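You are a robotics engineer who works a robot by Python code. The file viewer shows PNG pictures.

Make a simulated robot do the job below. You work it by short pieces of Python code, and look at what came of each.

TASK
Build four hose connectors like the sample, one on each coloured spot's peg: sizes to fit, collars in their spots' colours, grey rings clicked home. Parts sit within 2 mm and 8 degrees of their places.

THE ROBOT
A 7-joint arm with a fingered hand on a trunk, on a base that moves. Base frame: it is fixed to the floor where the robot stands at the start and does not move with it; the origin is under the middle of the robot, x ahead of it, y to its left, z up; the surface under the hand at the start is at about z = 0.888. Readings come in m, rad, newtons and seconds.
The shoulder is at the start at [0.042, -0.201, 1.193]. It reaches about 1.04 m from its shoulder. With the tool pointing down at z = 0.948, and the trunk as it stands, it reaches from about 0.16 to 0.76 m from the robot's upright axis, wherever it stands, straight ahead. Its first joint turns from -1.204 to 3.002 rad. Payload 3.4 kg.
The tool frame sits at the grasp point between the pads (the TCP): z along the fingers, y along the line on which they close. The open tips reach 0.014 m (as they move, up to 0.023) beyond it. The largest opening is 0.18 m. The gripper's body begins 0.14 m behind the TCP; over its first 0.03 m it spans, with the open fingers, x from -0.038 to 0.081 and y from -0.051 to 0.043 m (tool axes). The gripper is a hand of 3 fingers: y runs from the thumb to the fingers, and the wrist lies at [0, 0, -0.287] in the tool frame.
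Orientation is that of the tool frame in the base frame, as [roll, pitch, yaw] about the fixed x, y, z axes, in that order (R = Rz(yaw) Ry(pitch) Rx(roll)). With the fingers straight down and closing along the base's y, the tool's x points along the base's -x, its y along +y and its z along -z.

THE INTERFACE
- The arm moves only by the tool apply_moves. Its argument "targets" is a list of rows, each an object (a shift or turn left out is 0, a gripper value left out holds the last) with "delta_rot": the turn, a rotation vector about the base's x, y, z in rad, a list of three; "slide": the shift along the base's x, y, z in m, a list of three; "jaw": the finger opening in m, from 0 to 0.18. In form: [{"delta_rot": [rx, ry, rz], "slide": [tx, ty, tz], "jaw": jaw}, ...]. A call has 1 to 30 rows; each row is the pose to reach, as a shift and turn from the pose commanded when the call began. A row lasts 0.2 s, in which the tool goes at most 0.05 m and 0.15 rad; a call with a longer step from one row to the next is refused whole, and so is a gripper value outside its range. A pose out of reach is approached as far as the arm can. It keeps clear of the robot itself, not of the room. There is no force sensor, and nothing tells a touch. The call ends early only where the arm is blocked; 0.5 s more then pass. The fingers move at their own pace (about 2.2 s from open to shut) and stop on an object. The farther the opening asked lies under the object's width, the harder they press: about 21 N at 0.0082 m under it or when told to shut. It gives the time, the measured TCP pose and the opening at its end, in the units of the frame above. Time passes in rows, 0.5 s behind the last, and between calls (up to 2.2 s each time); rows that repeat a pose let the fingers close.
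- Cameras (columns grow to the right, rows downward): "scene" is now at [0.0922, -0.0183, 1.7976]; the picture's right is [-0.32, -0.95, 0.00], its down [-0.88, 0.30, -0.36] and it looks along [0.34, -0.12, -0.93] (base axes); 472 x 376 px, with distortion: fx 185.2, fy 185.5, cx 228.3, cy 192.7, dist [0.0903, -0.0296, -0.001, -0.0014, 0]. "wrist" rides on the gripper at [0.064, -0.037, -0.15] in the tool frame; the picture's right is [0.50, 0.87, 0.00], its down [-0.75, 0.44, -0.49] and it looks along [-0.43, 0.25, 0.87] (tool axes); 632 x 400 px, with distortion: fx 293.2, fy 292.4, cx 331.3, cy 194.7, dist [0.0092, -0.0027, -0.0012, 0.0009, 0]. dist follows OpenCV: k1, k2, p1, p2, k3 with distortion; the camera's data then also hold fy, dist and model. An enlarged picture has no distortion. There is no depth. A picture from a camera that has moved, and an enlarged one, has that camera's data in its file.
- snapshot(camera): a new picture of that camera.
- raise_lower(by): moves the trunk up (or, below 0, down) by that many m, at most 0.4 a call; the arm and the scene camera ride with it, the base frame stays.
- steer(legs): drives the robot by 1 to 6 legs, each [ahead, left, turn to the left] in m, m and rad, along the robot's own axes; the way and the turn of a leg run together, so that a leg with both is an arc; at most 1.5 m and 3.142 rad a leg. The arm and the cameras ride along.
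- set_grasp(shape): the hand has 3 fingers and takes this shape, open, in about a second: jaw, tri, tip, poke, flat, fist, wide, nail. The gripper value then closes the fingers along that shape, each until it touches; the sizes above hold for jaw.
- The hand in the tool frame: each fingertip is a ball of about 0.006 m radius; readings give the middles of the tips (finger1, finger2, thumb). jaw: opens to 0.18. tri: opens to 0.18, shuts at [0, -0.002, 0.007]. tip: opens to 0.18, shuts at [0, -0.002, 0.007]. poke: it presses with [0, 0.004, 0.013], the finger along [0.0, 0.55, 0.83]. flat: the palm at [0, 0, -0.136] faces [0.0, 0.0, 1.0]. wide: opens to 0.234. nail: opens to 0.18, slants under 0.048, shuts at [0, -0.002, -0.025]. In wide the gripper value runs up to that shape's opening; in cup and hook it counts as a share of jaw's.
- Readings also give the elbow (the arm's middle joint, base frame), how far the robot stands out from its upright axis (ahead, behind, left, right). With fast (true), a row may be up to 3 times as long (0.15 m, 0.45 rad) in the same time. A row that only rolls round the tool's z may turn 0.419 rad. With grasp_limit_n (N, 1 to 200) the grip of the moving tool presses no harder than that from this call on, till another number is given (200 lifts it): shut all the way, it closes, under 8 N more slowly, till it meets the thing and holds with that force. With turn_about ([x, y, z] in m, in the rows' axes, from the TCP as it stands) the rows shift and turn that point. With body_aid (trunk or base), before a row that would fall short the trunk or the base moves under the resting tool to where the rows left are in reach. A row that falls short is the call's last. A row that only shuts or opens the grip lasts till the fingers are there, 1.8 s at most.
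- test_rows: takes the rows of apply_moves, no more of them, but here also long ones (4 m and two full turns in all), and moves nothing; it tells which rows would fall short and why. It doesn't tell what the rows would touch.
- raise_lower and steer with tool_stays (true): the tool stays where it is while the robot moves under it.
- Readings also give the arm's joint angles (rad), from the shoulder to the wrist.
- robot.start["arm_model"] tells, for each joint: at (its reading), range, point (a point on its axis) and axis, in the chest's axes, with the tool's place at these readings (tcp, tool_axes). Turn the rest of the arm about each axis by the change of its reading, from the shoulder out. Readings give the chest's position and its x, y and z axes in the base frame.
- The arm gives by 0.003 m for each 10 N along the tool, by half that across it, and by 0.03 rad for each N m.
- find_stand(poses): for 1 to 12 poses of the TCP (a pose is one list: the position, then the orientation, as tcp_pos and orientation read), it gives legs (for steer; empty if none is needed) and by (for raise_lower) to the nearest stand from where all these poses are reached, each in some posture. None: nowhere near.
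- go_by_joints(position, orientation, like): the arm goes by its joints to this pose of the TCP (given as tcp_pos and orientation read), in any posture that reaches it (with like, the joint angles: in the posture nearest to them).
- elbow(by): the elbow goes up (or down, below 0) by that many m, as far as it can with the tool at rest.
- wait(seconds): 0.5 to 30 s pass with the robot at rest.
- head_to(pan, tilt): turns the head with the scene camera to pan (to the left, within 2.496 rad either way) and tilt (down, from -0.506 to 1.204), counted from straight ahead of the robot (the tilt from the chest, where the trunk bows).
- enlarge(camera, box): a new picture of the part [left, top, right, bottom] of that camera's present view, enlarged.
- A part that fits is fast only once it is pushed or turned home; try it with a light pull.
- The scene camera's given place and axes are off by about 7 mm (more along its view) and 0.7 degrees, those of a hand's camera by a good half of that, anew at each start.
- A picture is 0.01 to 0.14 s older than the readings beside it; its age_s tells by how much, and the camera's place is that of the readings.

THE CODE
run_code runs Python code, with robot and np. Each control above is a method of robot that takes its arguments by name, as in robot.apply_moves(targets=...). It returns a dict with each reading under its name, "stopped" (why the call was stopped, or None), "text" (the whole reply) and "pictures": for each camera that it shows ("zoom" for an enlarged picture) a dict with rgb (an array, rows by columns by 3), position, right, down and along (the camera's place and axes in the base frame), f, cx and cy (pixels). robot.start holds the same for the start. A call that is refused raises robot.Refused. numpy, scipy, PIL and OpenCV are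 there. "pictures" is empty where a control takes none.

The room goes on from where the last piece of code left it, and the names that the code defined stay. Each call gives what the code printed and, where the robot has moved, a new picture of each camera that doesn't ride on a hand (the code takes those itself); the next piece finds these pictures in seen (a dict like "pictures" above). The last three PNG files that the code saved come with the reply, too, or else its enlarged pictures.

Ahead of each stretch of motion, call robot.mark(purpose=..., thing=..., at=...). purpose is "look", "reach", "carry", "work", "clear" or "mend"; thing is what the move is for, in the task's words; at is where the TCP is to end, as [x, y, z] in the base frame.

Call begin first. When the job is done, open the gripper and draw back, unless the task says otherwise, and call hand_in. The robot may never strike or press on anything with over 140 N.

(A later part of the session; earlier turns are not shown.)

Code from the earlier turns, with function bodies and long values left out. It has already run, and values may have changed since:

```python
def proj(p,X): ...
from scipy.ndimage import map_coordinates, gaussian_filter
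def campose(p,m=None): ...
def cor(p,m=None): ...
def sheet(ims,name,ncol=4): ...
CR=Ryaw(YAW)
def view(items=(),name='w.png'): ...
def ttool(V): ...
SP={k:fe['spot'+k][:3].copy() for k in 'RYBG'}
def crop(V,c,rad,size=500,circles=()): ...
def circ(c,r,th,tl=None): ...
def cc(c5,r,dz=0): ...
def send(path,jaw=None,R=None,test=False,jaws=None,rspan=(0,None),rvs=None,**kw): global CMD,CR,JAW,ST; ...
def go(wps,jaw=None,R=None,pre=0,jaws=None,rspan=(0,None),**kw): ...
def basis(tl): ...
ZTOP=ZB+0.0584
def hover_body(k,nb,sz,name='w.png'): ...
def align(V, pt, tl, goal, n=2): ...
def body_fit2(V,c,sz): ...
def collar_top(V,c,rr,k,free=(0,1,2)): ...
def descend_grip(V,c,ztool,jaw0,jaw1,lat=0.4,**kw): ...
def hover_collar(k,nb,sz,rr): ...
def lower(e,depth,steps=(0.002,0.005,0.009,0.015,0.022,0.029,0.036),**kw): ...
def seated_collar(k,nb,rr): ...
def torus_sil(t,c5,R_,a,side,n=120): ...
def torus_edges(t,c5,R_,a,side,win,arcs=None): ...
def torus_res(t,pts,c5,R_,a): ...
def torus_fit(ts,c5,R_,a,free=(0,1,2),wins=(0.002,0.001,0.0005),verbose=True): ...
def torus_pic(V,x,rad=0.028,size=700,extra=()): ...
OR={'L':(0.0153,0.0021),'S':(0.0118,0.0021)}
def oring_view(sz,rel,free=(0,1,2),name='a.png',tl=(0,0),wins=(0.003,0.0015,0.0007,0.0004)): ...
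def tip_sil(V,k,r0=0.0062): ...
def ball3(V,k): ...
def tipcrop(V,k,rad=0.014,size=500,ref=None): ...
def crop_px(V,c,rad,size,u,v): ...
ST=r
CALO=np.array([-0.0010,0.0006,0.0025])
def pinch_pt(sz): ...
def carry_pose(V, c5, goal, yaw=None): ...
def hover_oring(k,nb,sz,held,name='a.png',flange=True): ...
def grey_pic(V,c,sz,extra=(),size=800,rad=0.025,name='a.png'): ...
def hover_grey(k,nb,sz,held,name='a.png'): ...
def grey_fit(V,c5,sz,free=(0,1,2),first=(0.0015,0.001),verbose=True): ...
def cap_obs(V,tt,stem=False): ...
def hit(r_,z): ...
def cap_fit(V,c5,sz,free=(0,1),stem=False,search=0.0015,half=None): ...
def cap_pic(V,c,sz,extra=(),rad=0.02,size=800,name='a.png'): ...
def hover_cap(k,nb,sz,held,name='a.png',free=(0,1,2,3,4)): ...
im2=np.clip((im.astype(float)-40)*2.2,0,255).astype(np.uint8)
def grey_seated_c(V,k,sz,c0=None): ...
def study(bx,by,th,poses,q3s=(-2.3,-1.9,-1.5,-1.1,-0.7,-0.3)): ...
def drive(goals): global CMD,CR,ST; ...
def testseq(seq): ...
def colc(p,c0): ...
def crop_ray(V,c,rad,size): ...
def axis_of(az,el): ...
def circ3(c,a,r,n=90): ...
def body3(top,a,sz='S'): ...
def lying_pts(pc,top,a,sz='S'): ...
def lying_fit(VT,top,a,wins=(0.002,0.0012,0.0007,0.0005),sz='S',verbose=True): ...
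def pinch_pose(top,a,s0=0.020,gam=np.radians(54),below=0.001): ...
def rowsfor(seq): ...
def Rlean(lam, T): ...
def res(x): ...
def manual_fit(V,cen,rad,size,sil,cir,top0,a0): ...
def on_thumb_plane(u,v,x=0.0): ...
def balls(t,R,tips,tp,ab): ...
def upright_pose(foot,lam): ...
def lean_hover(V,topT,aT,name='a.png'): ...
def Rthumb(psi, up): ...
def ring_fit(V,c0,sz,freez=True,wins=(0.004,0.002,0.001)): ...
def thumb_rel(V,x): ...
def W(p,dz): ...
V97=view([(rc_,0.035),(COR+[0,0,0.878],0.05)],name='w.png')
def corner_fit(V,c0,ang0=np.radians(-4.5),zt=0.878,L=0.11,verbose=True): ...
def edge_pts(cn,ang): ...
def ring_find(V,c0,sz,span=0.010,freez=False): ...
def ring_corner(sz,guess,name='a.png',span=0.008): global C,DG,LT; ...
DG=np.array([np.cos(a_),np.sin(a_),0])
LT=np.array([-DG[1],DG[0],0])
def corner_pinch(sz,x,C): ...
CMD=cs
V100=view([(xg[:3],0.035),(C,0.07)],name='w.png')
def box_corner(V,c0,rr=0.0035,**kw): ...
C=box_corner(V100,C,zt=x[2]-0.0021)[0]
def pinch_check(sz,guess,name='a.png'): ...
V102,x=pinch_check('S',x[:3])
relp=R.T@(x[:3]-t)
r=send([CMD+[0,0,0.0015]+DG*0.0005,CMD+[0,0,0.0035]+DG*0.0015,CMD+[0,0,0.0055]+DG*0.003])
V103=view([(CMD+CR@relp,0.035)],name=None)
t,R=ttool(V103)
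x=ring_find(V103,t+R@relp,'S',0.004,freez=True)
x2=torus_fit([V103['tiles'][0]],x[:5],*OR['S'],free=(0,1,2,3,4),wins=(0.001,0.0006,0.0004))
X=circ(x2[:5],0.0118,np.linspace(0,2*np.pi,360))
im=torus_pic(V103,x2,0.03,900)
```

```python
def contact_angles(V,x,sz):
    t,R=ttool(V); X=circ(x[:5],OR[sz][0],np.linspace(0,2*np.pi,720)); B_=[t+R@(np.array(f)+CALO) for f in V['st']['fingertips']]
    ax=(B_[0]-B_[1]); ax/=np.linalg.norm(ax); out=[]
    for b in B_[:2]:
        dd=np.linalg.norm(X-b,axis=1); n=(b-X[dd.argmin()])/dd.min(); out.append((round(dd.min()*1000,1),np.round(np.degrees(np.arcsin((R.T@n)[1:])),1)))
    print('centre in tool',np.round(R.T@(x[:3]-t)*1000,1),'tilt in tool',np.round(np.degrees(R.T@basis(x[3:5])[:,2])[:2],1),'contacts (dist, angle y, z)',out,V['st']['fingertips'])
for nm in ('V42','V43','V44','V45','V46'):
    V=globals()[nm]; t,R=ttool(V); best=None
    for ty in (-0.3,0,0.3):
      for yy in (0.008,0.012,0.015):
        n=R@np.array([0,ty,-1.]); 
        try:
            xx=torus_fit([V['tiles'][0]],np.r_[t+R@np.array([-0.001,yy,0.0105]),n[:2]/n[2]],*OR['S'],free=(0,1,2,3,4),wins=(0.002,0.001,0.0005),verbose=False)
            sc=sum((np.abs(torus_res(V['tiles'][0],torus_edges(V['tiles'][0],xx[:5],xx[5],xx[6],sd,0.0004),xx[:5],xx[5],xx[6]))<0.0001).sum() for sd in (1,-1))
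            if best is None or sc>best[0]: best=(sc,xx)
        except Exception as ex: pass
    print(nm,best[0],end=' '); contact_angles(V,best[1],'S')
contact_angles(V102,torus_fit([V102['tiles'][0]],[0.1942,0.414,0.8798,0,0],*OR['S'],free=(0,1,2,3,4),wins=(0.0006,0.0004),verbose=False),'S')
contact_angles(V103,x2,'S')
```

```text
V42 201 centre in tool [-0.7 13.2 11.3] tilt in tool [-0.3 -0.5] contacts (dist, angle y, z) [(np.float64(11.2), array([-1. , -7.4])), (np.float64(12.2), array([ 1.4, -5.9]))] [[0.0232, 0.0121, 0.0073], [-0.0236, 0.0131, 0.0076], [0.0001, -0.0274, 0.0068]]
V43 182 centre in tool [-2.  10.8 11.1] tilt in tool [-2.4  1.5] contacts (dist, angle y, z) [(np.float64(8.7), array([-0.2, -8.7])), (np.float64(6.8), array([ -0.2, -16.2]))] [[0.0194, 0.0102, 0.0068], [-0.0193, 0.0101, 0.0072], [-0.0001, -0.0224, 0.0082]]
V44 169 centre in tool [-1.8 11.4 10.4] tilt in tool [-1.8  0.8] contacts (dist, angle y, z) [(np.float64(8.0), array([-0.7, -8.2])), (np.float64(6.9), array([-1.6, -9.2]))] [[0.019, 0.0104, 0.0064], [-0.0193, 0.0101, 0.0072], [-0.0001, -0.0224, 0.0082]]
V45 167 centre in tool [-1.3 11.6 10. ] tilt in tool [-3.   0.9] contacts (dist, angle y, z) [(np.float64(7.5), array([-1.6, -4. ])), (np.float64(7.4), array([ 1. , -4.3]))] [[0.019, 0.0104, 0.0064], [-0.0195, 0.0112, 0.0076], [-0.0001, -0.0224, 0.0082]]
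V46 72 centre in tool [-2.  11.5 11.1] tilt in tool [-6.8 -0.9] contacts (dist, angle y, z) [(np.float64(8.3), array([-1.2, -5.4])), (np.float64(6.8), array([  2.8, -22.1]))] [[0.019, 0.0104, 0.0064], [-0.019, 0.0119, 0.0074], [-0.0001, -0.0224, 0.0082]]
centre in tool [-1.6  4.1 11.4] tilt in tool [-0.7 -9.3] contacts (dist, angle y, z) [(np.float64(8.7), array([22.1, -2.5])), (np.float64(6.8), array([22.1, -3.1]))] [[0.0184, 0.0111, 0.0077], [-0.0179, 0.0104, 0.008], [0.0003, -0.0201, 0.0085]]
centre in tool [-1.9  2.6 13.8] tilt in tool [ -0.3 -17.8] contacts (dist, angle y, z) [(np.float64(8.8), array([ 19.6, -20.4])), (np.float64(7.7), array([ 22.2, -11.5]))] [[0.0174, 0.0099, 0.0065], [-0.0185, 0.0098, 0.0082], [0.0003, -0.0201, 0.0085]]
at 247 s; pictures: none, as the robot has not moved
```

```python
ST=robot.wait(seconds=1.0)
print(ST['fingertips'],ST['width'])
V104=view([(x2[:3],0.035)],name=None)
x3=torus_fit([V104['tiles'][0]],x2[:5],*OR['S'],free=(0,1,2,3,4),wins=(0.002,0.001,0.0006,0.0004))
contact_angles(V104,x3,'S')
im=torus_pic(V104,x2,0.03,900)
sheet([(255*(im/255.)**0.7).astype(np.uint8)],'a.png',1)
```

```text
[[0.0183, 0.0102, 0.0068], [-0.0185, 0.0098, 0.0082], [0.0003, -0.0201, 0.0085]] 0.0268
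c [0.1988 0.4109 0.8826] tilt [ 7.3 -6.2] R,a [11.8  2.1] med 0.043 [94, 120]
centre in tool [-1.9  2.7 13.6] tilt in tool [ -1.9 -18.5] contacts (dist, angle y, z) [(np.float64(9.5), array([ 21.3, -14.1])), (np.float64(7.6), array([ 22.2, -12.3]))] [[0.0183, 0.0102, 0.0068], [-0.0185, 0.0098, 0.0082], [0.0003, -0.0201, 0.0085]]
at 248 s; pictures: scene, a.png
```

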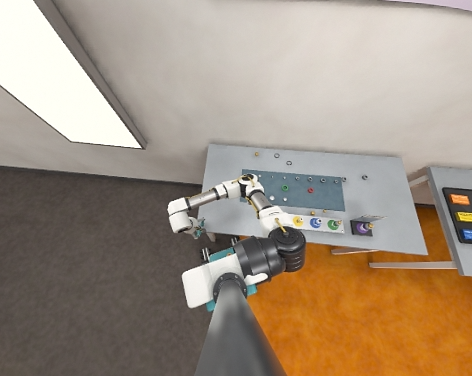

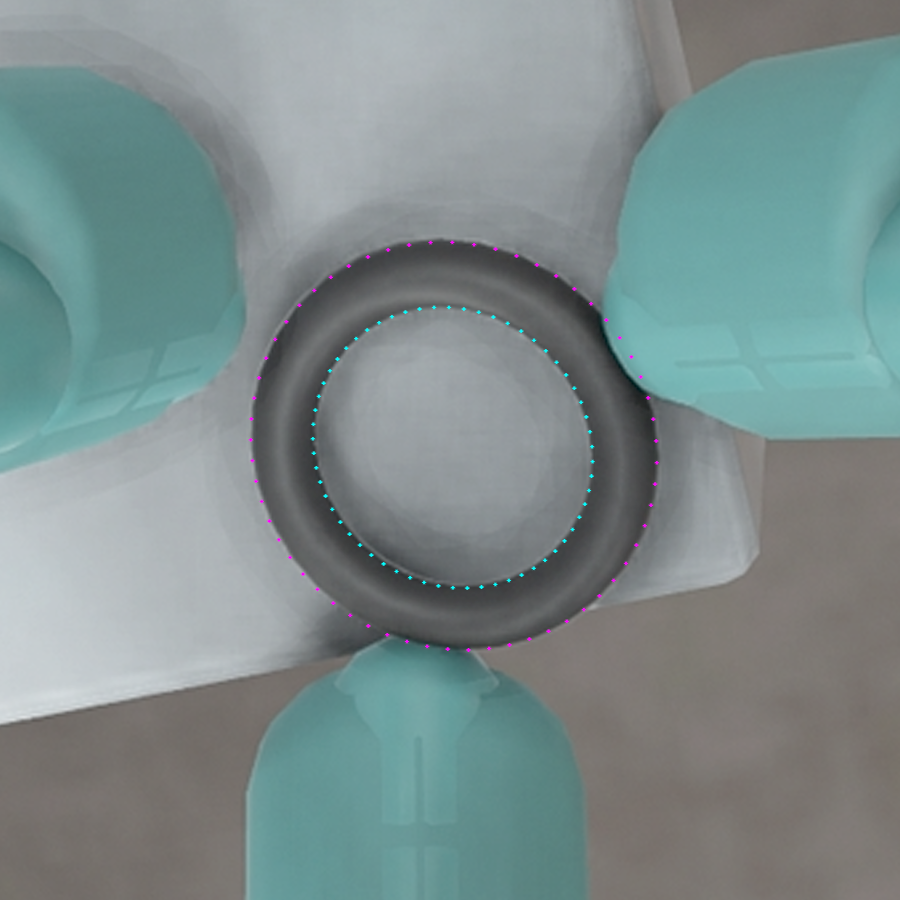

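```python
robot.mark(purpose='mend',thing='small O-ring (slid out of the pinch line)',at=[float(a) for a in CMD-DG*0.009-[0,0,0.005]])
c0=CMD.copy()
r=send([c0-DG*0.002-[0,0,0.001],c0-DG*0.0045-[0,0,0.003],c0-DG*0.0065-[0,0,0.0048],c0-DG*0.0075-[0,0,0.0048]])
print(r['fingertips'])
def cage_check(sz,guess,name='a.png'):
    global C
    V=view([(guess,0.035),(C,0.07)],name=None); x=ring_find(V,guess,sz,0.005,freez=True); t,R=ttool(V)
    x5=torus_fit([V['tiles'][0]],x[:5],*OR[sz],free=(0,1,2,3,4),wins=(0.0006,0.0004))
    C=box_corner(V,C,zt=x[2]-0.0021)[0]
    print('ring from corner: along',round((x[:3]-C)@DG*1000,1),'across',round((x[:3]-C)@LT*1000,1))
    for f in ST['fingertips']:
        b=t+R@(np.array(f)+CALO)-x[:3]; print('ball from ring centre: along',round(b@DG*1000,1),'across',round(b@LT*1000,1),'up',round(b[2]*1000,1))
    sheet([torus_pic(V,x,0.035,800,edge_pts(C,np.radians(-4.2)))],name,1); return V,x
V105,x=cage_check('S',np.r_[(x3[:3]-DG*0.007)[:2],0.8797])
```

```text
t 249.4 tcp [0.1923, 0.4154, 0.8926] err mm [-0.1  0.2 -0.1] rot [ 0.004 -0.004 -0.009] w 0.0268 q [ 0.94  0.12 -1.55  1.82 -2.25  1.81  2.86] 
[[0.0173, 0.0106, 0.0072], [-0.0185, 0.0098, 0.0082], [0.0003, -0.0201, 0.0085]]
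c [0.1948 0.4154 0.8797] tilt [0. 0.] R,a [11.8  2.1] med 0.081 [97, 119]
c [0.1949 0.4156 0.8793] tilt [-0.8 -0.2] R,a [11.8  2.1] med 0.076 [97, 120]
corner [0.1828 0.4277] ang -4.04 57 49 med 0.07
ring from corner: along 15.0 across -2.6
ball from ring centre: along -11.4 across -17.6 up 1.3
ball from ring centre: along -10.2 across 18.2 up 0.7
ball from ring centre: along 19.2 across -0.9 up 5.3
at 249 s; pictures: scene, a.png
```

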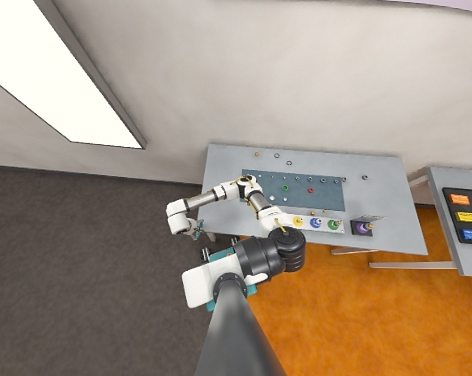

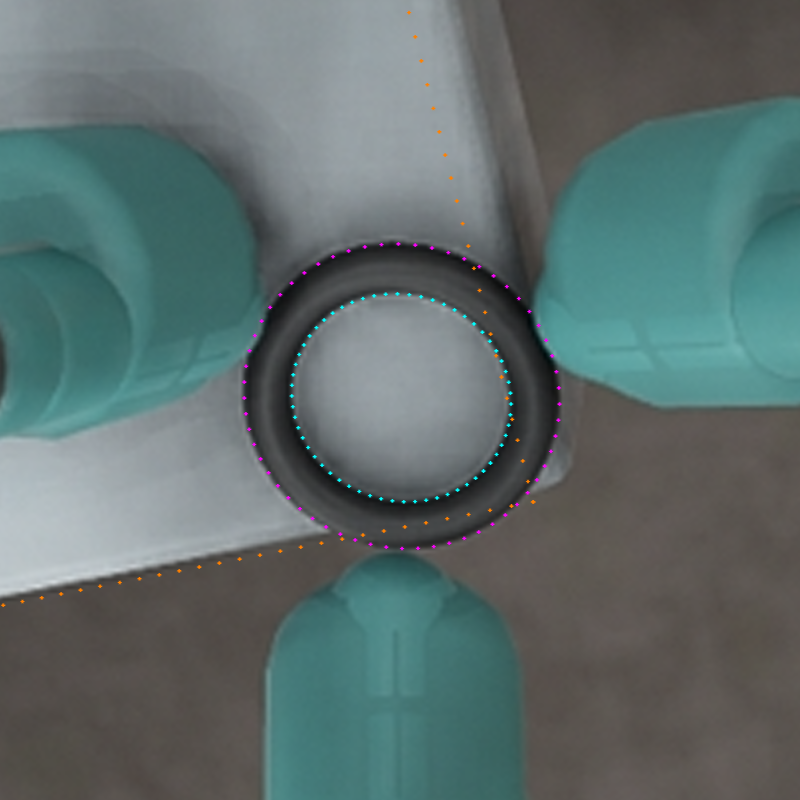

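```python
def prof(V,C,k,zt,s0=0.02,s1=0.06,ang=np.radians(-4.1)):
    u=np.array([np.cos(ang),np.sin(ang)]) if k==0 else np.array([np.sin(ang),-np.cos(ang)])
    n=np.array([-np.sin(ang),np.cos(ang)]) if k==0 else np.array([-np.cos(ang),-np.sin(ang)])
    ss=np.arange(-0.008,0.00801,0.0001); t_=V['tiles'][-1]; out=[]
    for s in np.arange(s0,s1,0.001):
        uv=proj(cor(t_),np.c_[C[:2]+u*s+ss[:,None]*n,np.full(len(ss),zt)])
        pr=np.stack([map_coordinates(t_['rgb'][...,j].astype(float),[uv[:,1],uv[:,0]],order=1) for j in range(3)],1)
        if not (pr[:,1]>1.25*pr[:,0]).any() and pr.min()>0: out.append(pr)
    return ss,np.mean(out,0),len(out)
Cg=np.array([0.1822,0.4289,0.8776]); 
for nm in ('V97','V100','V105'):
    V=globals()[nm]; ss,pr,n=prof(V,Cg,1,0.8776,0.045,0.075); print(nm,n,campose(V['full'])[0])
    print(' '.join(f'{s*1000:.1f}:{p[2]:.0f}/{p[2]-p[0]:.0f}' for s,p in list(zip(ss,pr))[30:140:4]))
def rbox(C,ang=np.radians(-4.1),rr=0.0035,dz=0.0035):
    e0=np.array([np.cos(ang),np.sin(ang),0]); e1=np.array([np.sin(ang),-np.cos(ang),0]); c=C+(e0+e1)*rr-[0,0,dz]; th=np.linspace(0,np.pi/2,8); s=np.arange(0,0.03,0.0015)[:,None]
    return np.vstack([c-rr*(np.outer(np.cos(th),e0)+np.outer(np.sin(th),e1)),c-rr*e1+s*e0,c-rr*e0+s*e1])
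im=crop(V105,Cg+DG*0.006,0.02,900,[rbox(Cg),rbox(Cg,dz=0.0265)])
im2=crop(V97,Cg+DG*0.006,0.02,900,[rbox(np.array([0.1823,0.4289,0.878]))])
sheet([(255*(im/255.)**0.7).astype(np.uint8),im2],'a.png',2)
```

```text
numpy/_core/fromnumeric.py:3860: RuntimeWarning: Mean of empty slice.
  return _methods._mean(a, axis=axis, dtype=dtype,
numpy/_core/_methods.py:144: RuntimeWarning: invalid value encountered in scalar divide
  ret = ret.dtype.type(ret / rcount)
V97 0 [0.1998 0.305  1.05  ]
Traceback (most recent call last):
  File "code169", line 13, in <module>
    print(' '.join(f'{s*1000:.1f}:{p[2]:.0f}/{p[2]-p[0]:.0f}' for s,p in list(zip(ss,pr))[30:140:4]))
                                                                              ~~~^^^^^^^
TypeError: 'numpy.float64' object is not iterable
at 249 s; pictures: none, as the robot has not moved
```

```python
for nm in ('V100','V105'):
    V=globals()[nm]; ss,pr,n=prof(V,Cg,1,0.8776,0.035,0.075); print(nm,n,campose(V['full'])[0])
    if n: print(' '.join(f'{s*1000:.1f}:{p[2]:.0f}/{p[2]-p[0]:.0f}' for s,p in list(zip(ss,pr))[30:140:4]))
def rbox(C,ang=np.radians(-4.1),rr=0.0035,dz=0.0035):
    e0=np.array([np.cos(ang),np.sin(ang),0]); e1=np.array([np.sin(ang),-np.cos(ang),0]); c=C+(e0+e1)*rr-[0,0,dz]; th=np.linspace(0,np.pi/2,8); s=np.arange(0,0.03,0.0015)[:,None]
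    return np.vstack([c-rr*(np.outer(np.cos(th),e0)+np.outer(np.sin(th),e1)),c-rr*e1+s*e0,c-rr*e0+s*e1])
im=crop(V105,Cg+DG*0.006,0.02,900,[rbox(Cg),rbox(Cg,dz=0.0265)])
im2=crop(V97,Cg+DG*0.006,0.02,900,[rbox(np.array([0.1823,0.4289,0.878]))])
sheet([(255*(im/255.)**0.7).astype(np.uint8),im2],'a.png',2)
```

```text
V100 30 [0.1568 0.3628 1.0582]
-5.0:169/13 -4.6:169/13 -4.2:168/12 -3.8:166/12 -3.4:161/12 -3.0:156/11 -2.6:152/10 -2.2:140/8 -1.8:127/7 -1.4:117/3 -1.0:102/-0 -0.6:101/-2 -0.2:100/-2 0.2:99/-2 0.6:100/-2 1.0:103/-3 1.4:100/-5 1.8:91/-8 2.2:90/-9 2.6:90/-9 3.0:90/-9 3.4:88/-9 3.8:86/-9 4.2:86/-9 4.6:84/-9 5.0:82/-10 5.4:80/-10 5.8:79/-10
V105 31 [0.1532 0.3662 1.0507]
-5.0:161/12 -4.6:161/12 -4.2:161/12 -3.8:161/12 -3.4:161/12 -3.0:158/12 -2.6:154/11 -2.2:150/10 -1.8:147/9 -1.4:133/8 -1.0:122/6 -0.6:110/3 -0.2:97/-1 0.2:97/-2 0.6:95/-2 1.0:93/-2 1.4:94/-2 1.8:96/-2 2.2:96/-3 2.6:98/-6 3.0:99/-8 3.4:98/-9 3.8:97/-9 4.2:96/-9 4.6:96/-9 5.0:96/-9 5.4:95/-9 5.8:94/-9
at 249 s; pictures: a.png
```

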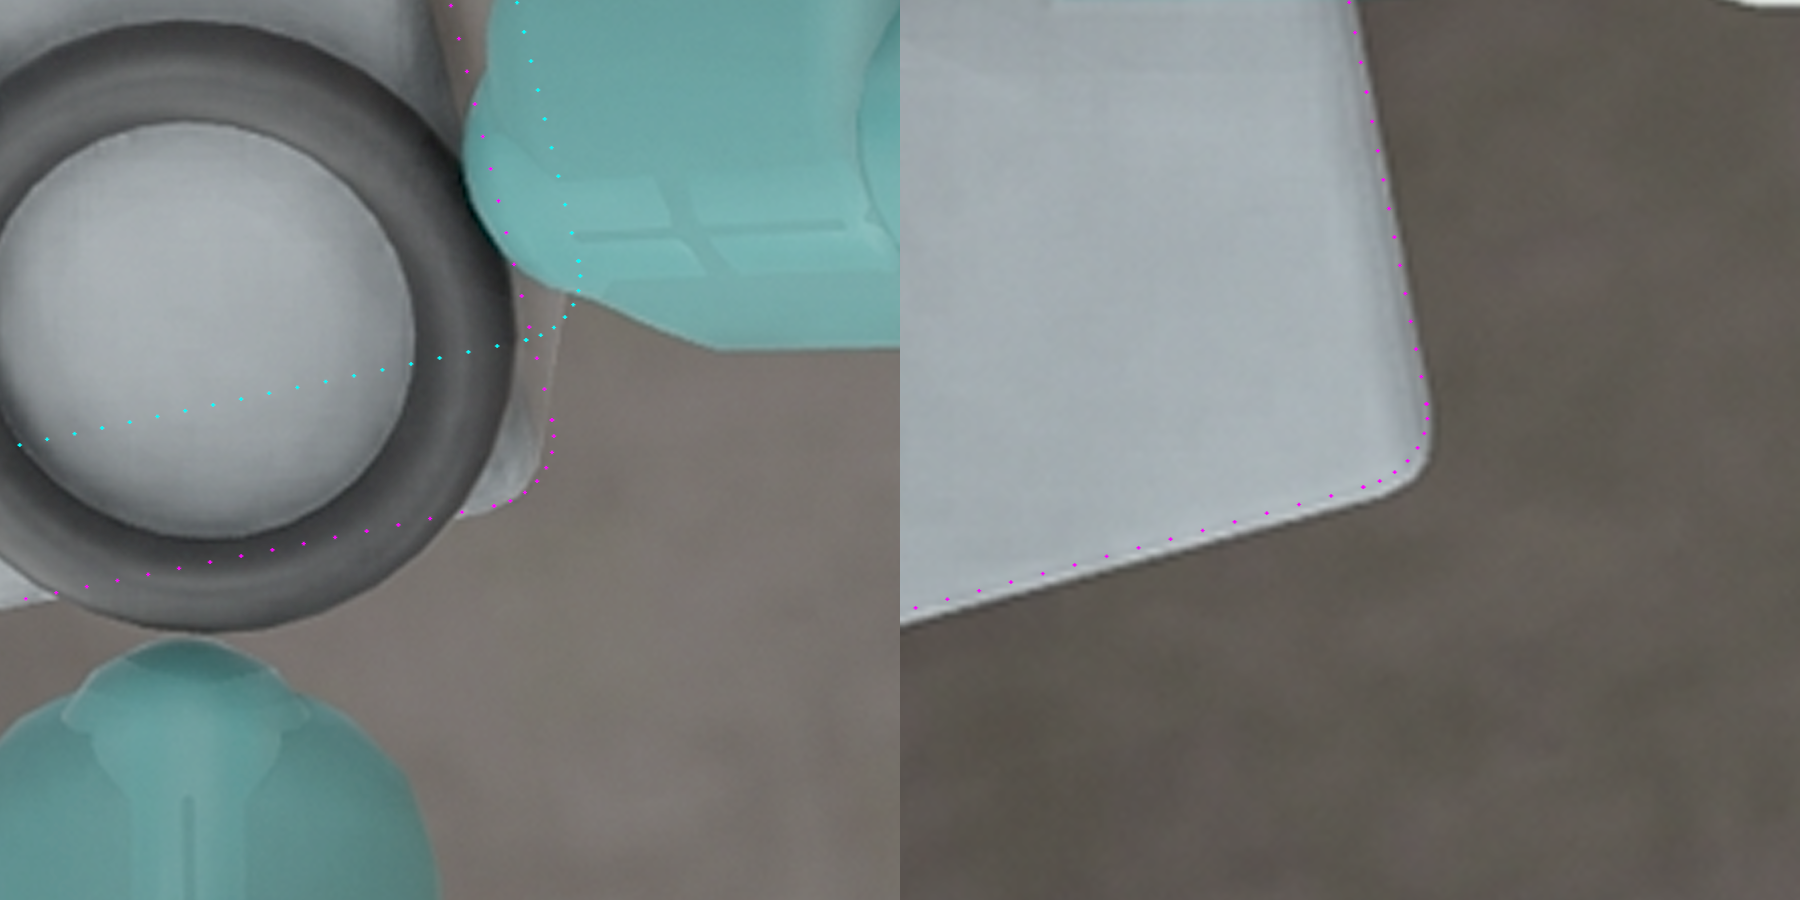

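```python
def box_corner2(V,C0,zt,ang=np.radians(-4.1)):
    n0=np.array([-np.sin(ang),np.cos(ang),0]); n1=np.array([-np.cos(ang),-np.sin(ang),0]); cam=campose(V['full'])[0]; C1=np.r_[C0[:2],zt]
    ss,pr,n=prof(V,C1,1,zt,0.03,0.075); hue=pr[:,2]-pr[:,0]; i=np.argmax(hue<0); d1=np.interp(0,[hue[i],hue[i-1]],[ss[i],ss[i-1]])
    d1+=((C1-cam)@n1)*0.0025/(cam[2]-zt)+0.0002
    ss,pr,m=prof(V,C1,0,zt,0.03,0.075); b=pr[:,2]; g=b[:-4]-b[4:]; d0=ss[g.argmax()+2]
    th=np.arctan2((C1-cam)@n0,cam[2]-zt); d0+=0.0035*(1-np.tan((np.pi/2-th)/2))
    return C1+n0*d0+n1*d1,(n,m)
print(box_corner2(V105,Cg,0.8776),box_corner2(V100,Cg,0.877))
C=box_corner2(V105,Cg,0.8776)[0]
def cage_check(sz,guess,name='a.png'):
    global C
    V=view([(guess,0.035),(C+DG*0.02,0.07)],name=None); x=ring_find(V,guess,sz,0.005,freez=True); t,R=ttool(V)
    x5=torus_fit([V['tiles'][0]],x[:5],*OR[sz],free=(0,1,2,3,4),wins=(0.0006,0.0004))
    C,n=box_corner2(V,C,x[2]-0.0021)
    print('corner',C,n,'ring from corner: along',round((x[:3]-C)@DG*1000,1),'across',round((x[:3]-C)@LT*1000,1))
    for f in ST['fingertips']:
        b=t+R@(np.array(f)+CALO)-x[:3]; print('ball from ring centre: along',round(b@DG*1000,1),'across',round(b@LT*1000,1),'up',round(b[2]*1000,1))
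    sheet([torus_pic(V,x,0.035,800,[rbox(C)])],name,1); return V,x
s_=(x[:3]-C)@DG; a_=(x[:3]-C)@LT; dd=-DG*(s_-0.0148)-LT*a_; print(s_,a_)
r=send([CMD+dd*0.4,CMD+dd*0.8,CMD+dd])
V106,x=cage_check('S',x[:3]+dd)
```

```text
(array([0.1826, 0.4289, 0.8776]), (36, 43)) (array([0.1834, 0.4281, 0.877 ]), (33, 45))
0.01816247619656362 0.0003975248046876952
t 250.3 tcp [0.1907, 0.416, 0.8934] err mm [ 0.8 -1.5  0.7] rot [ 0.006 -0.003 -0.008] w 0.0268 q [ 0.94  0.11 -1.55  1.82 -2.25  1.82  2.87] 
c [0.1928 0.4175 0.8787] tilt [0. 0.] R,a [11.8  2.1] med 0.048 [92, 120]
c [0.1929 0.4176 0.8782] tilt [-0.9 -0.1] R,a [11.8  2.1] med 0.05 [93, 120]
corner [0.1821 0.4292 0.8766] (44, 45) ring from corner: along 15.9 across 0.4
ball from ring centre: along -12.0 across -18.5 up 2.0
ball from ring centre: along -10.8 across 17.3 up 1.5
ball from ring centre: along 18.6 across -1.8 up 6.0
at 250 s; pictures: scene, a.png
```

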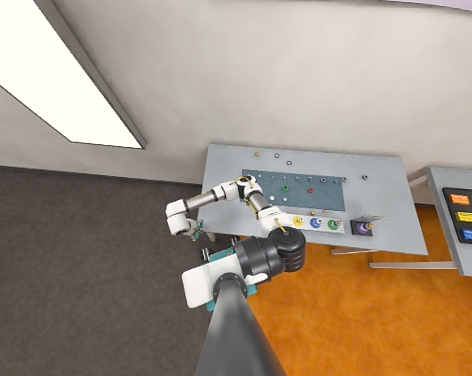

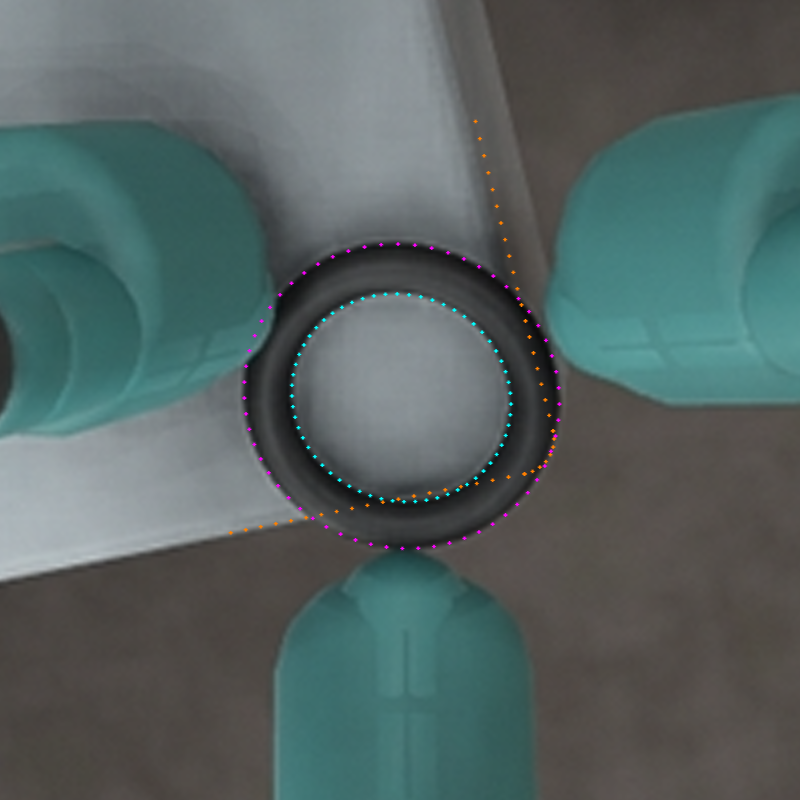

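```python
dd=-DG*0.0017-LT*0.0002+[0,0,-0.0005]
r=send([CMD+dd*0.6,CMD+dd])
V107,x=cage_check('S',x[:3]+dd*[1,1,0])
```

```text
t 250.9 tcp [0.1875, 0.4166, 0.8929] err mm [-1.2 -2.1  0.7] rot [ 0.004 -0.004 -0.009] w 0.0268 q [ 0.94  0.11 -1.56  1.81 -2.25  1.82  2.87] 
c [0.1908 0.4184 0.8792] tilt [0. 0.] R,a [11.8  2.1] med 0.075 [86, 106]
c [0.1908 0.4185 0.8789] tilt [-1.1  0.2] R,a [11.8  2.1] med 0.044 [86, 106]
corner [0.1821 0.4284 0.8771] (44, 45) ring from corner: along 13.3 across 0.1
ball from ring centre: along -11.4 across -18.4 up 1.2
ball from ring centre: along -10.2 across 17.4 up 0.6
ball from ring centre: along 19.2 across -1.7 up 5.1
at 251 s; pictures: scene, a.png
```

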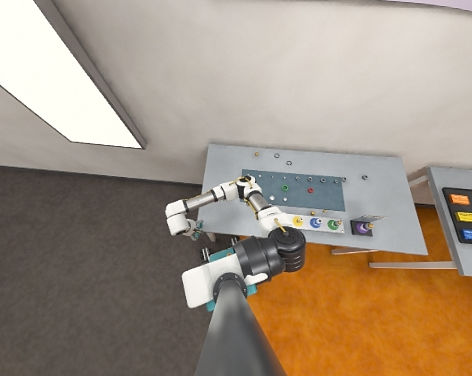

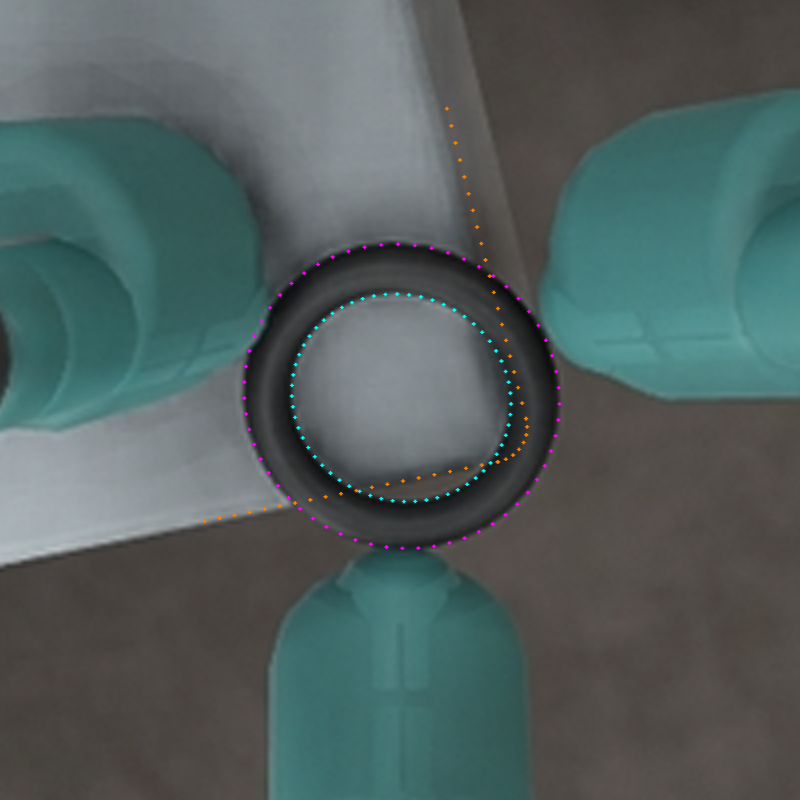

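```python
dd=DG*0.0026+LT*0.0003
r=send([CMD+dd*0.5,CMD+dd])
V108,x=cage_check('S',x[:3]+DG*0.0005)
```

```text
t 251.7 tcp [0.1897, 0.4167, 0.8913] err mm [-0.9 -0.2 -0.9] rot [ 0.006 -0.003 -0.008] w 0.0268 q [ 0.94  0.11 -1.56  1.82 -2.25  1.82  2.87] 
c [0.1917 0.4176 0.8784] tilt [0. 0.] R,a [11.8  2.1] med 0.048 [93, 120]
c [0.1918 0.4177 0.8781] tilt [-0.4 -0.4] R,a [11.8  2.1] med 0.047 [93, 120]
corner [0.1823 0.4286 0.8763] (44, 45) ring from corner: along 14.5 across -0.0
ball from ring centre: along -10.4 across -18.1 up 1.0
ball from ring centre: along -9.2 across 17.7 up 0.4
ball from ring centre: along 20.2 across -1.4 up 4.9
at 252 s; pictures: scene, a.png
```

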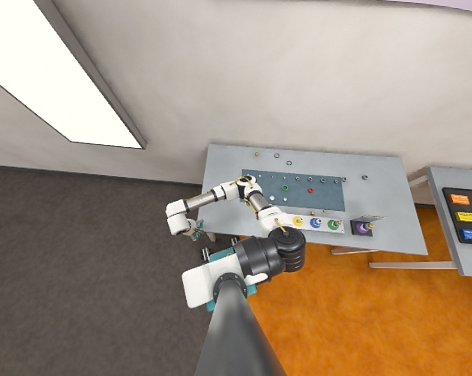

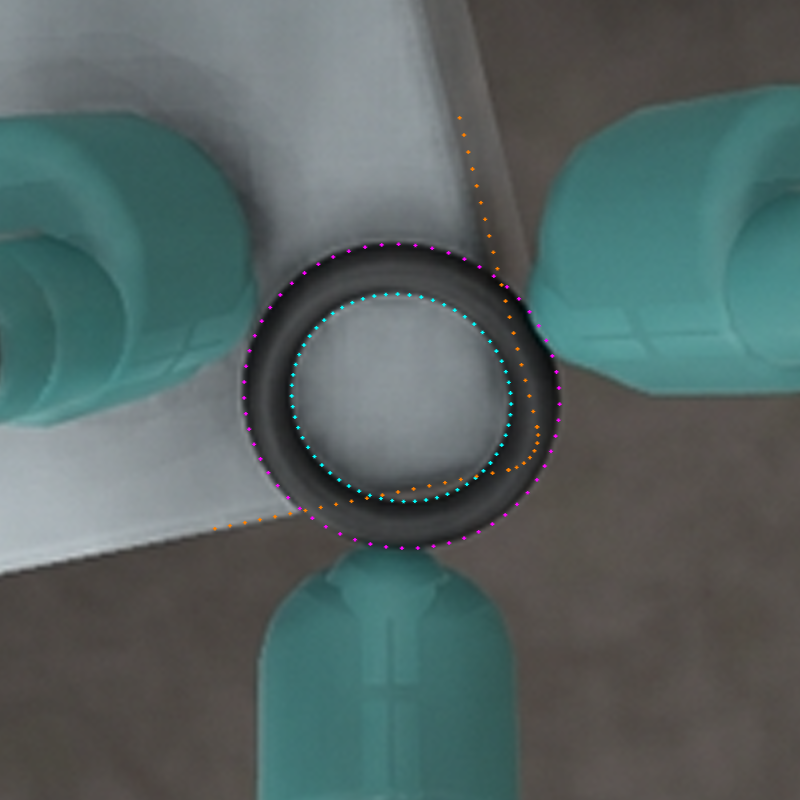

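```python
def pinch_goal(sz,x,back=0.0008,up=0.0008):
    L=OR[sz][0]+0.00805; pt=np.array([0,L/np.sqrt(3),0.007])+CALO
    return x[:3]-DG*back+[0,0,up],pt
t,R=ttool(V108); pw,pt=pinch_goal('S',x); dd=pw-(t+R@pt); print(dd@DG*1000,dd@LT*1000,dd[2]*1000)
c0=CMD.copy()
r=send([c0,c0+dd*0.1,c0+dd*0.4,c0+dd*0.8,c0+dd],jaws=[0.042]*5)
V109,x=cage_check('S',x[:3])
t,R=ttool(V109); pw,pt=pinch_goal('S',x); dd=pw-(t+R@pt); print('left',dd@DG*1000,dd@LT*1000,dd[2]*1000)
```

```text
10.353671073410556 0.8376179634948641 -0.40083252993228236
t 253.7 tcp [0.1977, 0.4078, 0.8915] err mm [-0.3 -1.8 -0.3] rot [ 0.006 -0.003 -0.008] w 0.0406 q [ 0.94  0.14 -1.55  1.83 -2.25  1.81  2.86] 
c [0.1919 0.4164 0.8791] tilt [0. 0.] R,a [11.8  2.1] med 0.054 [116, 120]
c [0.1919 0.4164 0.8791] tilt [-0.   0.1] R,a [11.8  2.1] med 0.044 [116, 120]
corner [0.1824 0.4276 0.877 ] (37, 36) ring from corner: along 14.7 across -0.1
ball from ring centre: along -3.0 across -22.8 up -1.0
ball from ring centre: along -2.4 across 24.9 up -1.6
ball from ring centre: along 38.0 across 0.1 up 6.0
left -0.44064190609336656 -1.0582527169650502 0.7382404763108807
at 254 s; pictures: scene, a.png
```

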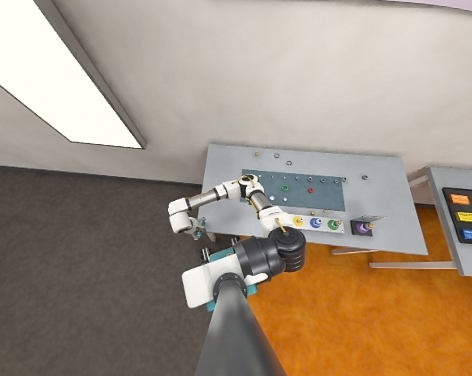

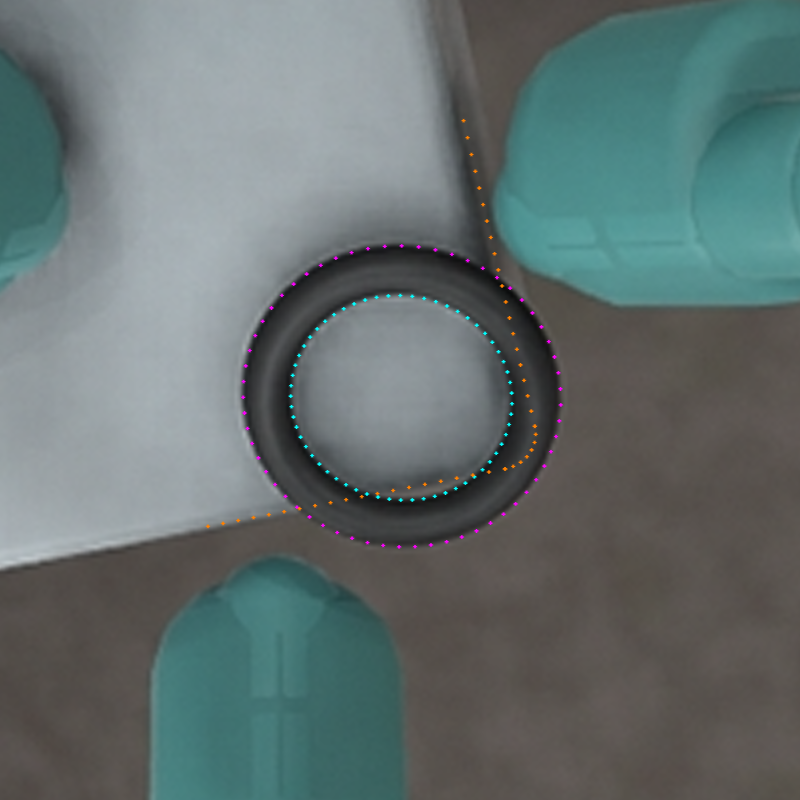

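```python
dd=-DG*0.0004-LT*0.001+[0,0,0.0013]
r=send([CMD+dd]*5,jaws=[None]*3+[0.029]*2,grasp_limit_n=7.9)
print(r['fingertips'])
V110,x=cage_check('S',x[:3]); contact_angles(V110,x,'S')
```

```text
t 255.5 tcp [0.1962, 0.4084, 0.8935] err mm [-0.8 -0.9  0.4] rot [ 0.007 -0.002 -0.008] w 0.029 q [ 0.94  0.14 -1.55  1.83 -2.25  1.81  2.86] 
[[0.0184, 0.0107, 0.0081], [-0.0186, 0.0115, 0.0078], [0.0005, -0.0212, 0.008]]
c [0.1921 0.4175 0.8806] tilt [0. 0.] R,a [11.8  2.1] med 0.05 [89, 118]
c [0.1923 0.4177 0.88  ] tilt [ 0.5 -1.5] R,a [11.8  2.1] med 0.045 [89, 118]
corner [0.1817 0.4283 0.8785] (39, 37) ring from corner: along 15.0 across 0.8
ball from ring centre: along -1.1 across -18.7 up -0.2
ball from ring centre: along -1.6 across 18.3 up 0.3
ball from ring centre: along 30.5 across -1.1 up 5.3
centre in tool [-1.3 10.4 10.7] tilt in tool [-0.5 -9.3] contacts (dist, angle y, z) [(np.float64(6.9), array([2.8, 0.4])), (np.float64(6.6), array([ 4.9, -3. ]))] [[0.0184, 0.0107, 0.0081], [-0.0186, 0.0115, 0.0078], [0.0005, -0.0212, 0.008]]
at 256 s; pictures: scene, a.png
```

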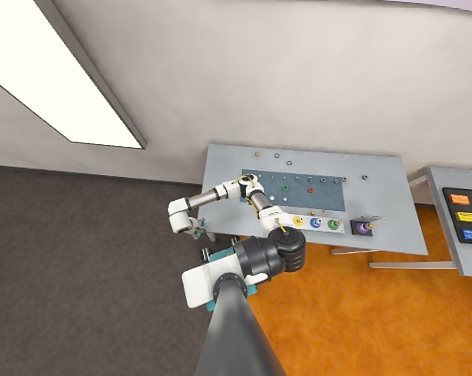

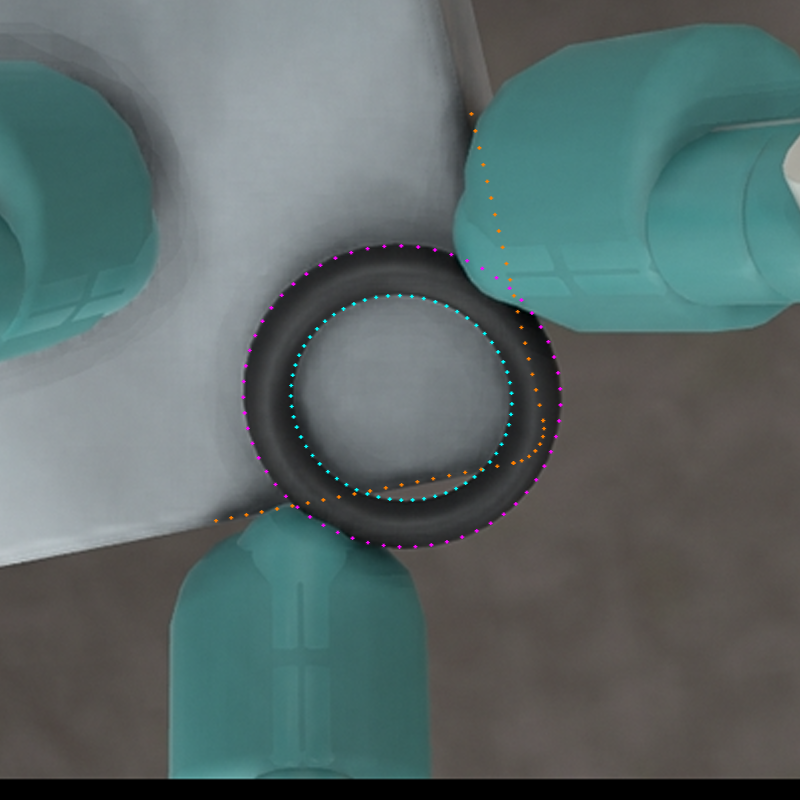

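```python
robot.mark(purpose='carry',thing='small O-ring to the yellow peg',at=[0.245,-0.18,0.955])
t,R=ttool(V110); relp=R.T@(x[:3]-t)
r=go([CMD+[0,0,0.008],CMD+DG*0.035+[0,0,0.018]],vmax=0.012,acc=0.004,rc=0.006)
V111,x=oring_view('S',relp,free=(0,1,2,3,4),wins=(0.002,0.001,0.0007,0.0004)); contact_angles(V111,x,'S')
```

```text
t 257.3 tcp [0.2192, 0.3811, 0.9106] err mm [-0.6 -1.7 -0.5] rot [ 0.008 -0.002 -0.009] w 0.0296 q [ 0.97  0.23 -1.52  1.91 -2.21  1.83  2.84] 
c [0.2164 0.3898 0.8992] tilt [ 0.6 -0.9] R,a [11.8  2.1] med 0.053 [87, 120]
in tool [-1.6595  9.9713 10.8175] tool [0.2203 0.3825 0.9115]
centre in tool [-1.7 10.  10.8] tilt in tool [ -0.3 -10.4] contacts (dist, angle y, z) [(np.float64(7.5), array([ 1.7, -9.2])), (np.float64(5.6), array([  2.7, -15.4]))] [[0.0185, 0.0104, 0.0069], [-0.0178, 0.0107, 0.0067], [0.0005, -0.0212, 0.008]]
at 257 s; pictures: scene, a.png
```

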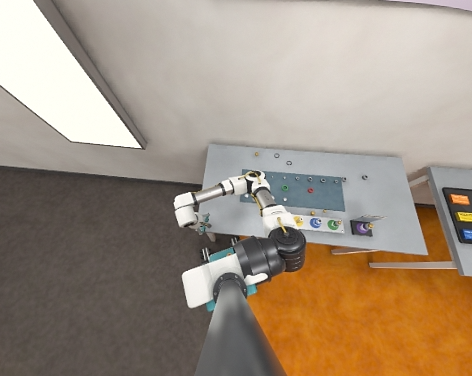

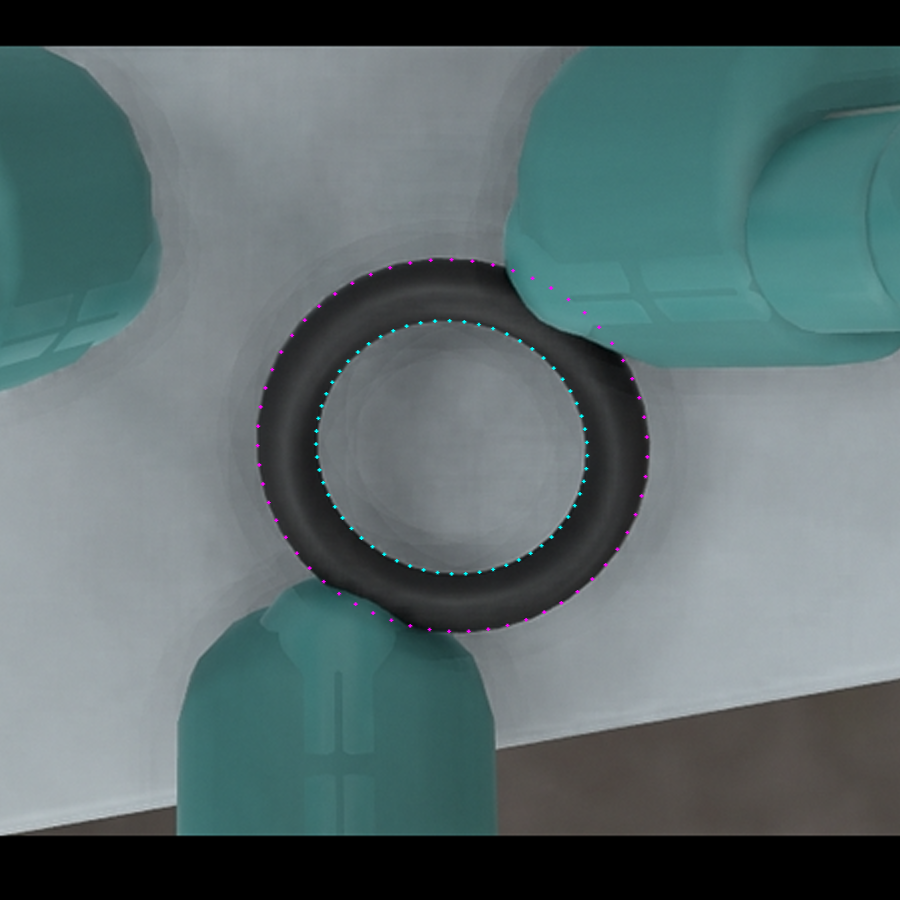

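```python
t,R=ttool(V111); held=R.T@(x[:3]-t); nT=R.T@basis(x[3:5])[:,2]
tg,Rn=carry_pose(V111,x[:5],np.r_[SP['Y'][:2]+[-0.0006,-0.0004],ZTOP+0.007],yaw=1.3)
r=go([[0.30,0.22,0.985],[0.32,-0.02,1.005],tg+[0.012,0.02,0.018],tg],R=Rn,rc=0.06,vmax=0.038,acc=0.01)
V112,x,e=hover_oring('Y','R','S',held)
```

```text
t 262.6 tcp [0.2539, -0.1843, 0.9764] err mm [ 2.   0.  -0.2] rot [ 0.005  0.002 -0.001] w 0.0296 q [ 0.97  2.22 -1.74  2.31 -1.93  0.71  0.87] 
dpose [ 0.38 -2.03 -0.38 -0.51  0.01  1.35] sd [0.35 0.31 0.37 1.43 1.46 0.72] [(86, 0.048), (51, 0.048)]
c [ 0.2455 -0.1804  0.9637] tilt [0.7 0.1] R,a [11.8  2.1] med 0.046 [86, 117]
in tool [-1.598  10.3116 10.6257]
flange-peg [0.0313 0.1158]
ring - tube top [ 0.023  -0.3617  6.5417]
at 263 s; pictures: scene, a.png
```

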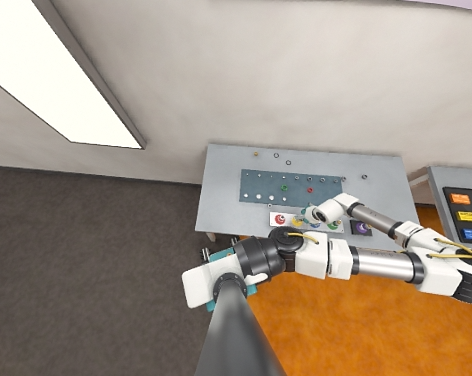

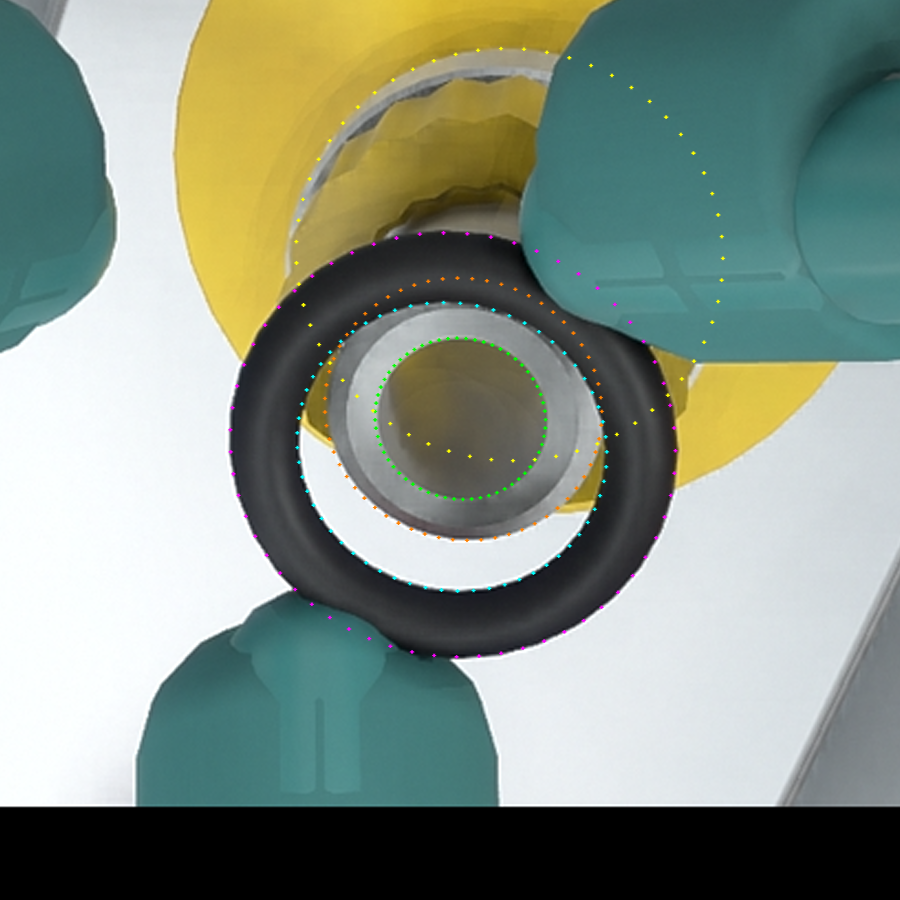

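```python
r=lower(e,e[2]+0.0105,steps=(0.002,0.005,0.008,0.012))
V113=view([(np.r_[SP['Y'][:2],0.945],0.028)],name=None); t,R=ttool(V113)
im1=torus_pic(V113,np.r_[t+R@held,0,0,OR['S']],0.028,700)
sheet([im1],'a.png',1)
```

```text
t 264.5 tcp [0.254, -0.1841, 0.9594] err mm [ 2.1 -0.1 -0.2] rot [ 0.005  0.002 -0.003] w 0.0294 q [ 0.98  2.18 -1.78  2.29 -1.99  0.7   0.92]
at 265 s; pictures: scene, a.png
```

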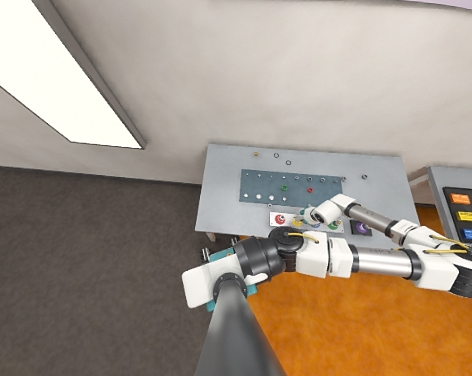

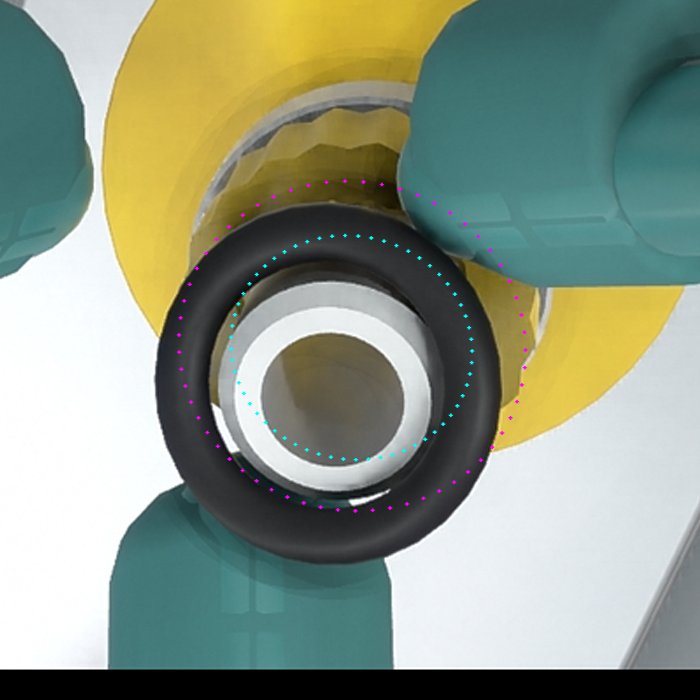

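```python
x=torus_fit([V113['tiles'][0]],np.r_[SP['Y'][:2],ZTOP-0.003,0,0],*OR['S'],free=(0,1,2,3,4),wins=(0.002,0.001,0.0006,0.0004)); print((x[:3]-np.r_[SP['Y'][:2],ZTOP])*1000)
robot.mark(purpose='clear',thing='small O-ring on the yellow connector',at=[float(a) for a in CMD+[0,0,0.04]])
r=send([CMD,CMD],jaws=[0.043,0.043],grasp_limit_n=200)
V114=view([(np.r_[SP['Y'][:2],0.945],0.028)],name=None)
sheet([crop(V114,np.r_[SP['Y'][:2],0.945],0.028,700)],'a.png',1)
```

```text
c [ 0.2463 -0.1757  0.9468] tilt [-11.4 -15.9] R,a [11.8  2.1] med 0.092 [64, 70]
[  0.8898   4.4412 -10.3989]
t 265.4 tcp [0.254, -0.1841, 0.9594] err mm [ 2.1 -0.1 -0.2] rot [ 0.005  0.002 -0.001] w 0.0437 q [ 0.98  2.18 -1.78  2.29 -1.99  0.7   0.92]
at 265 s; pictures: scene, a.png
```

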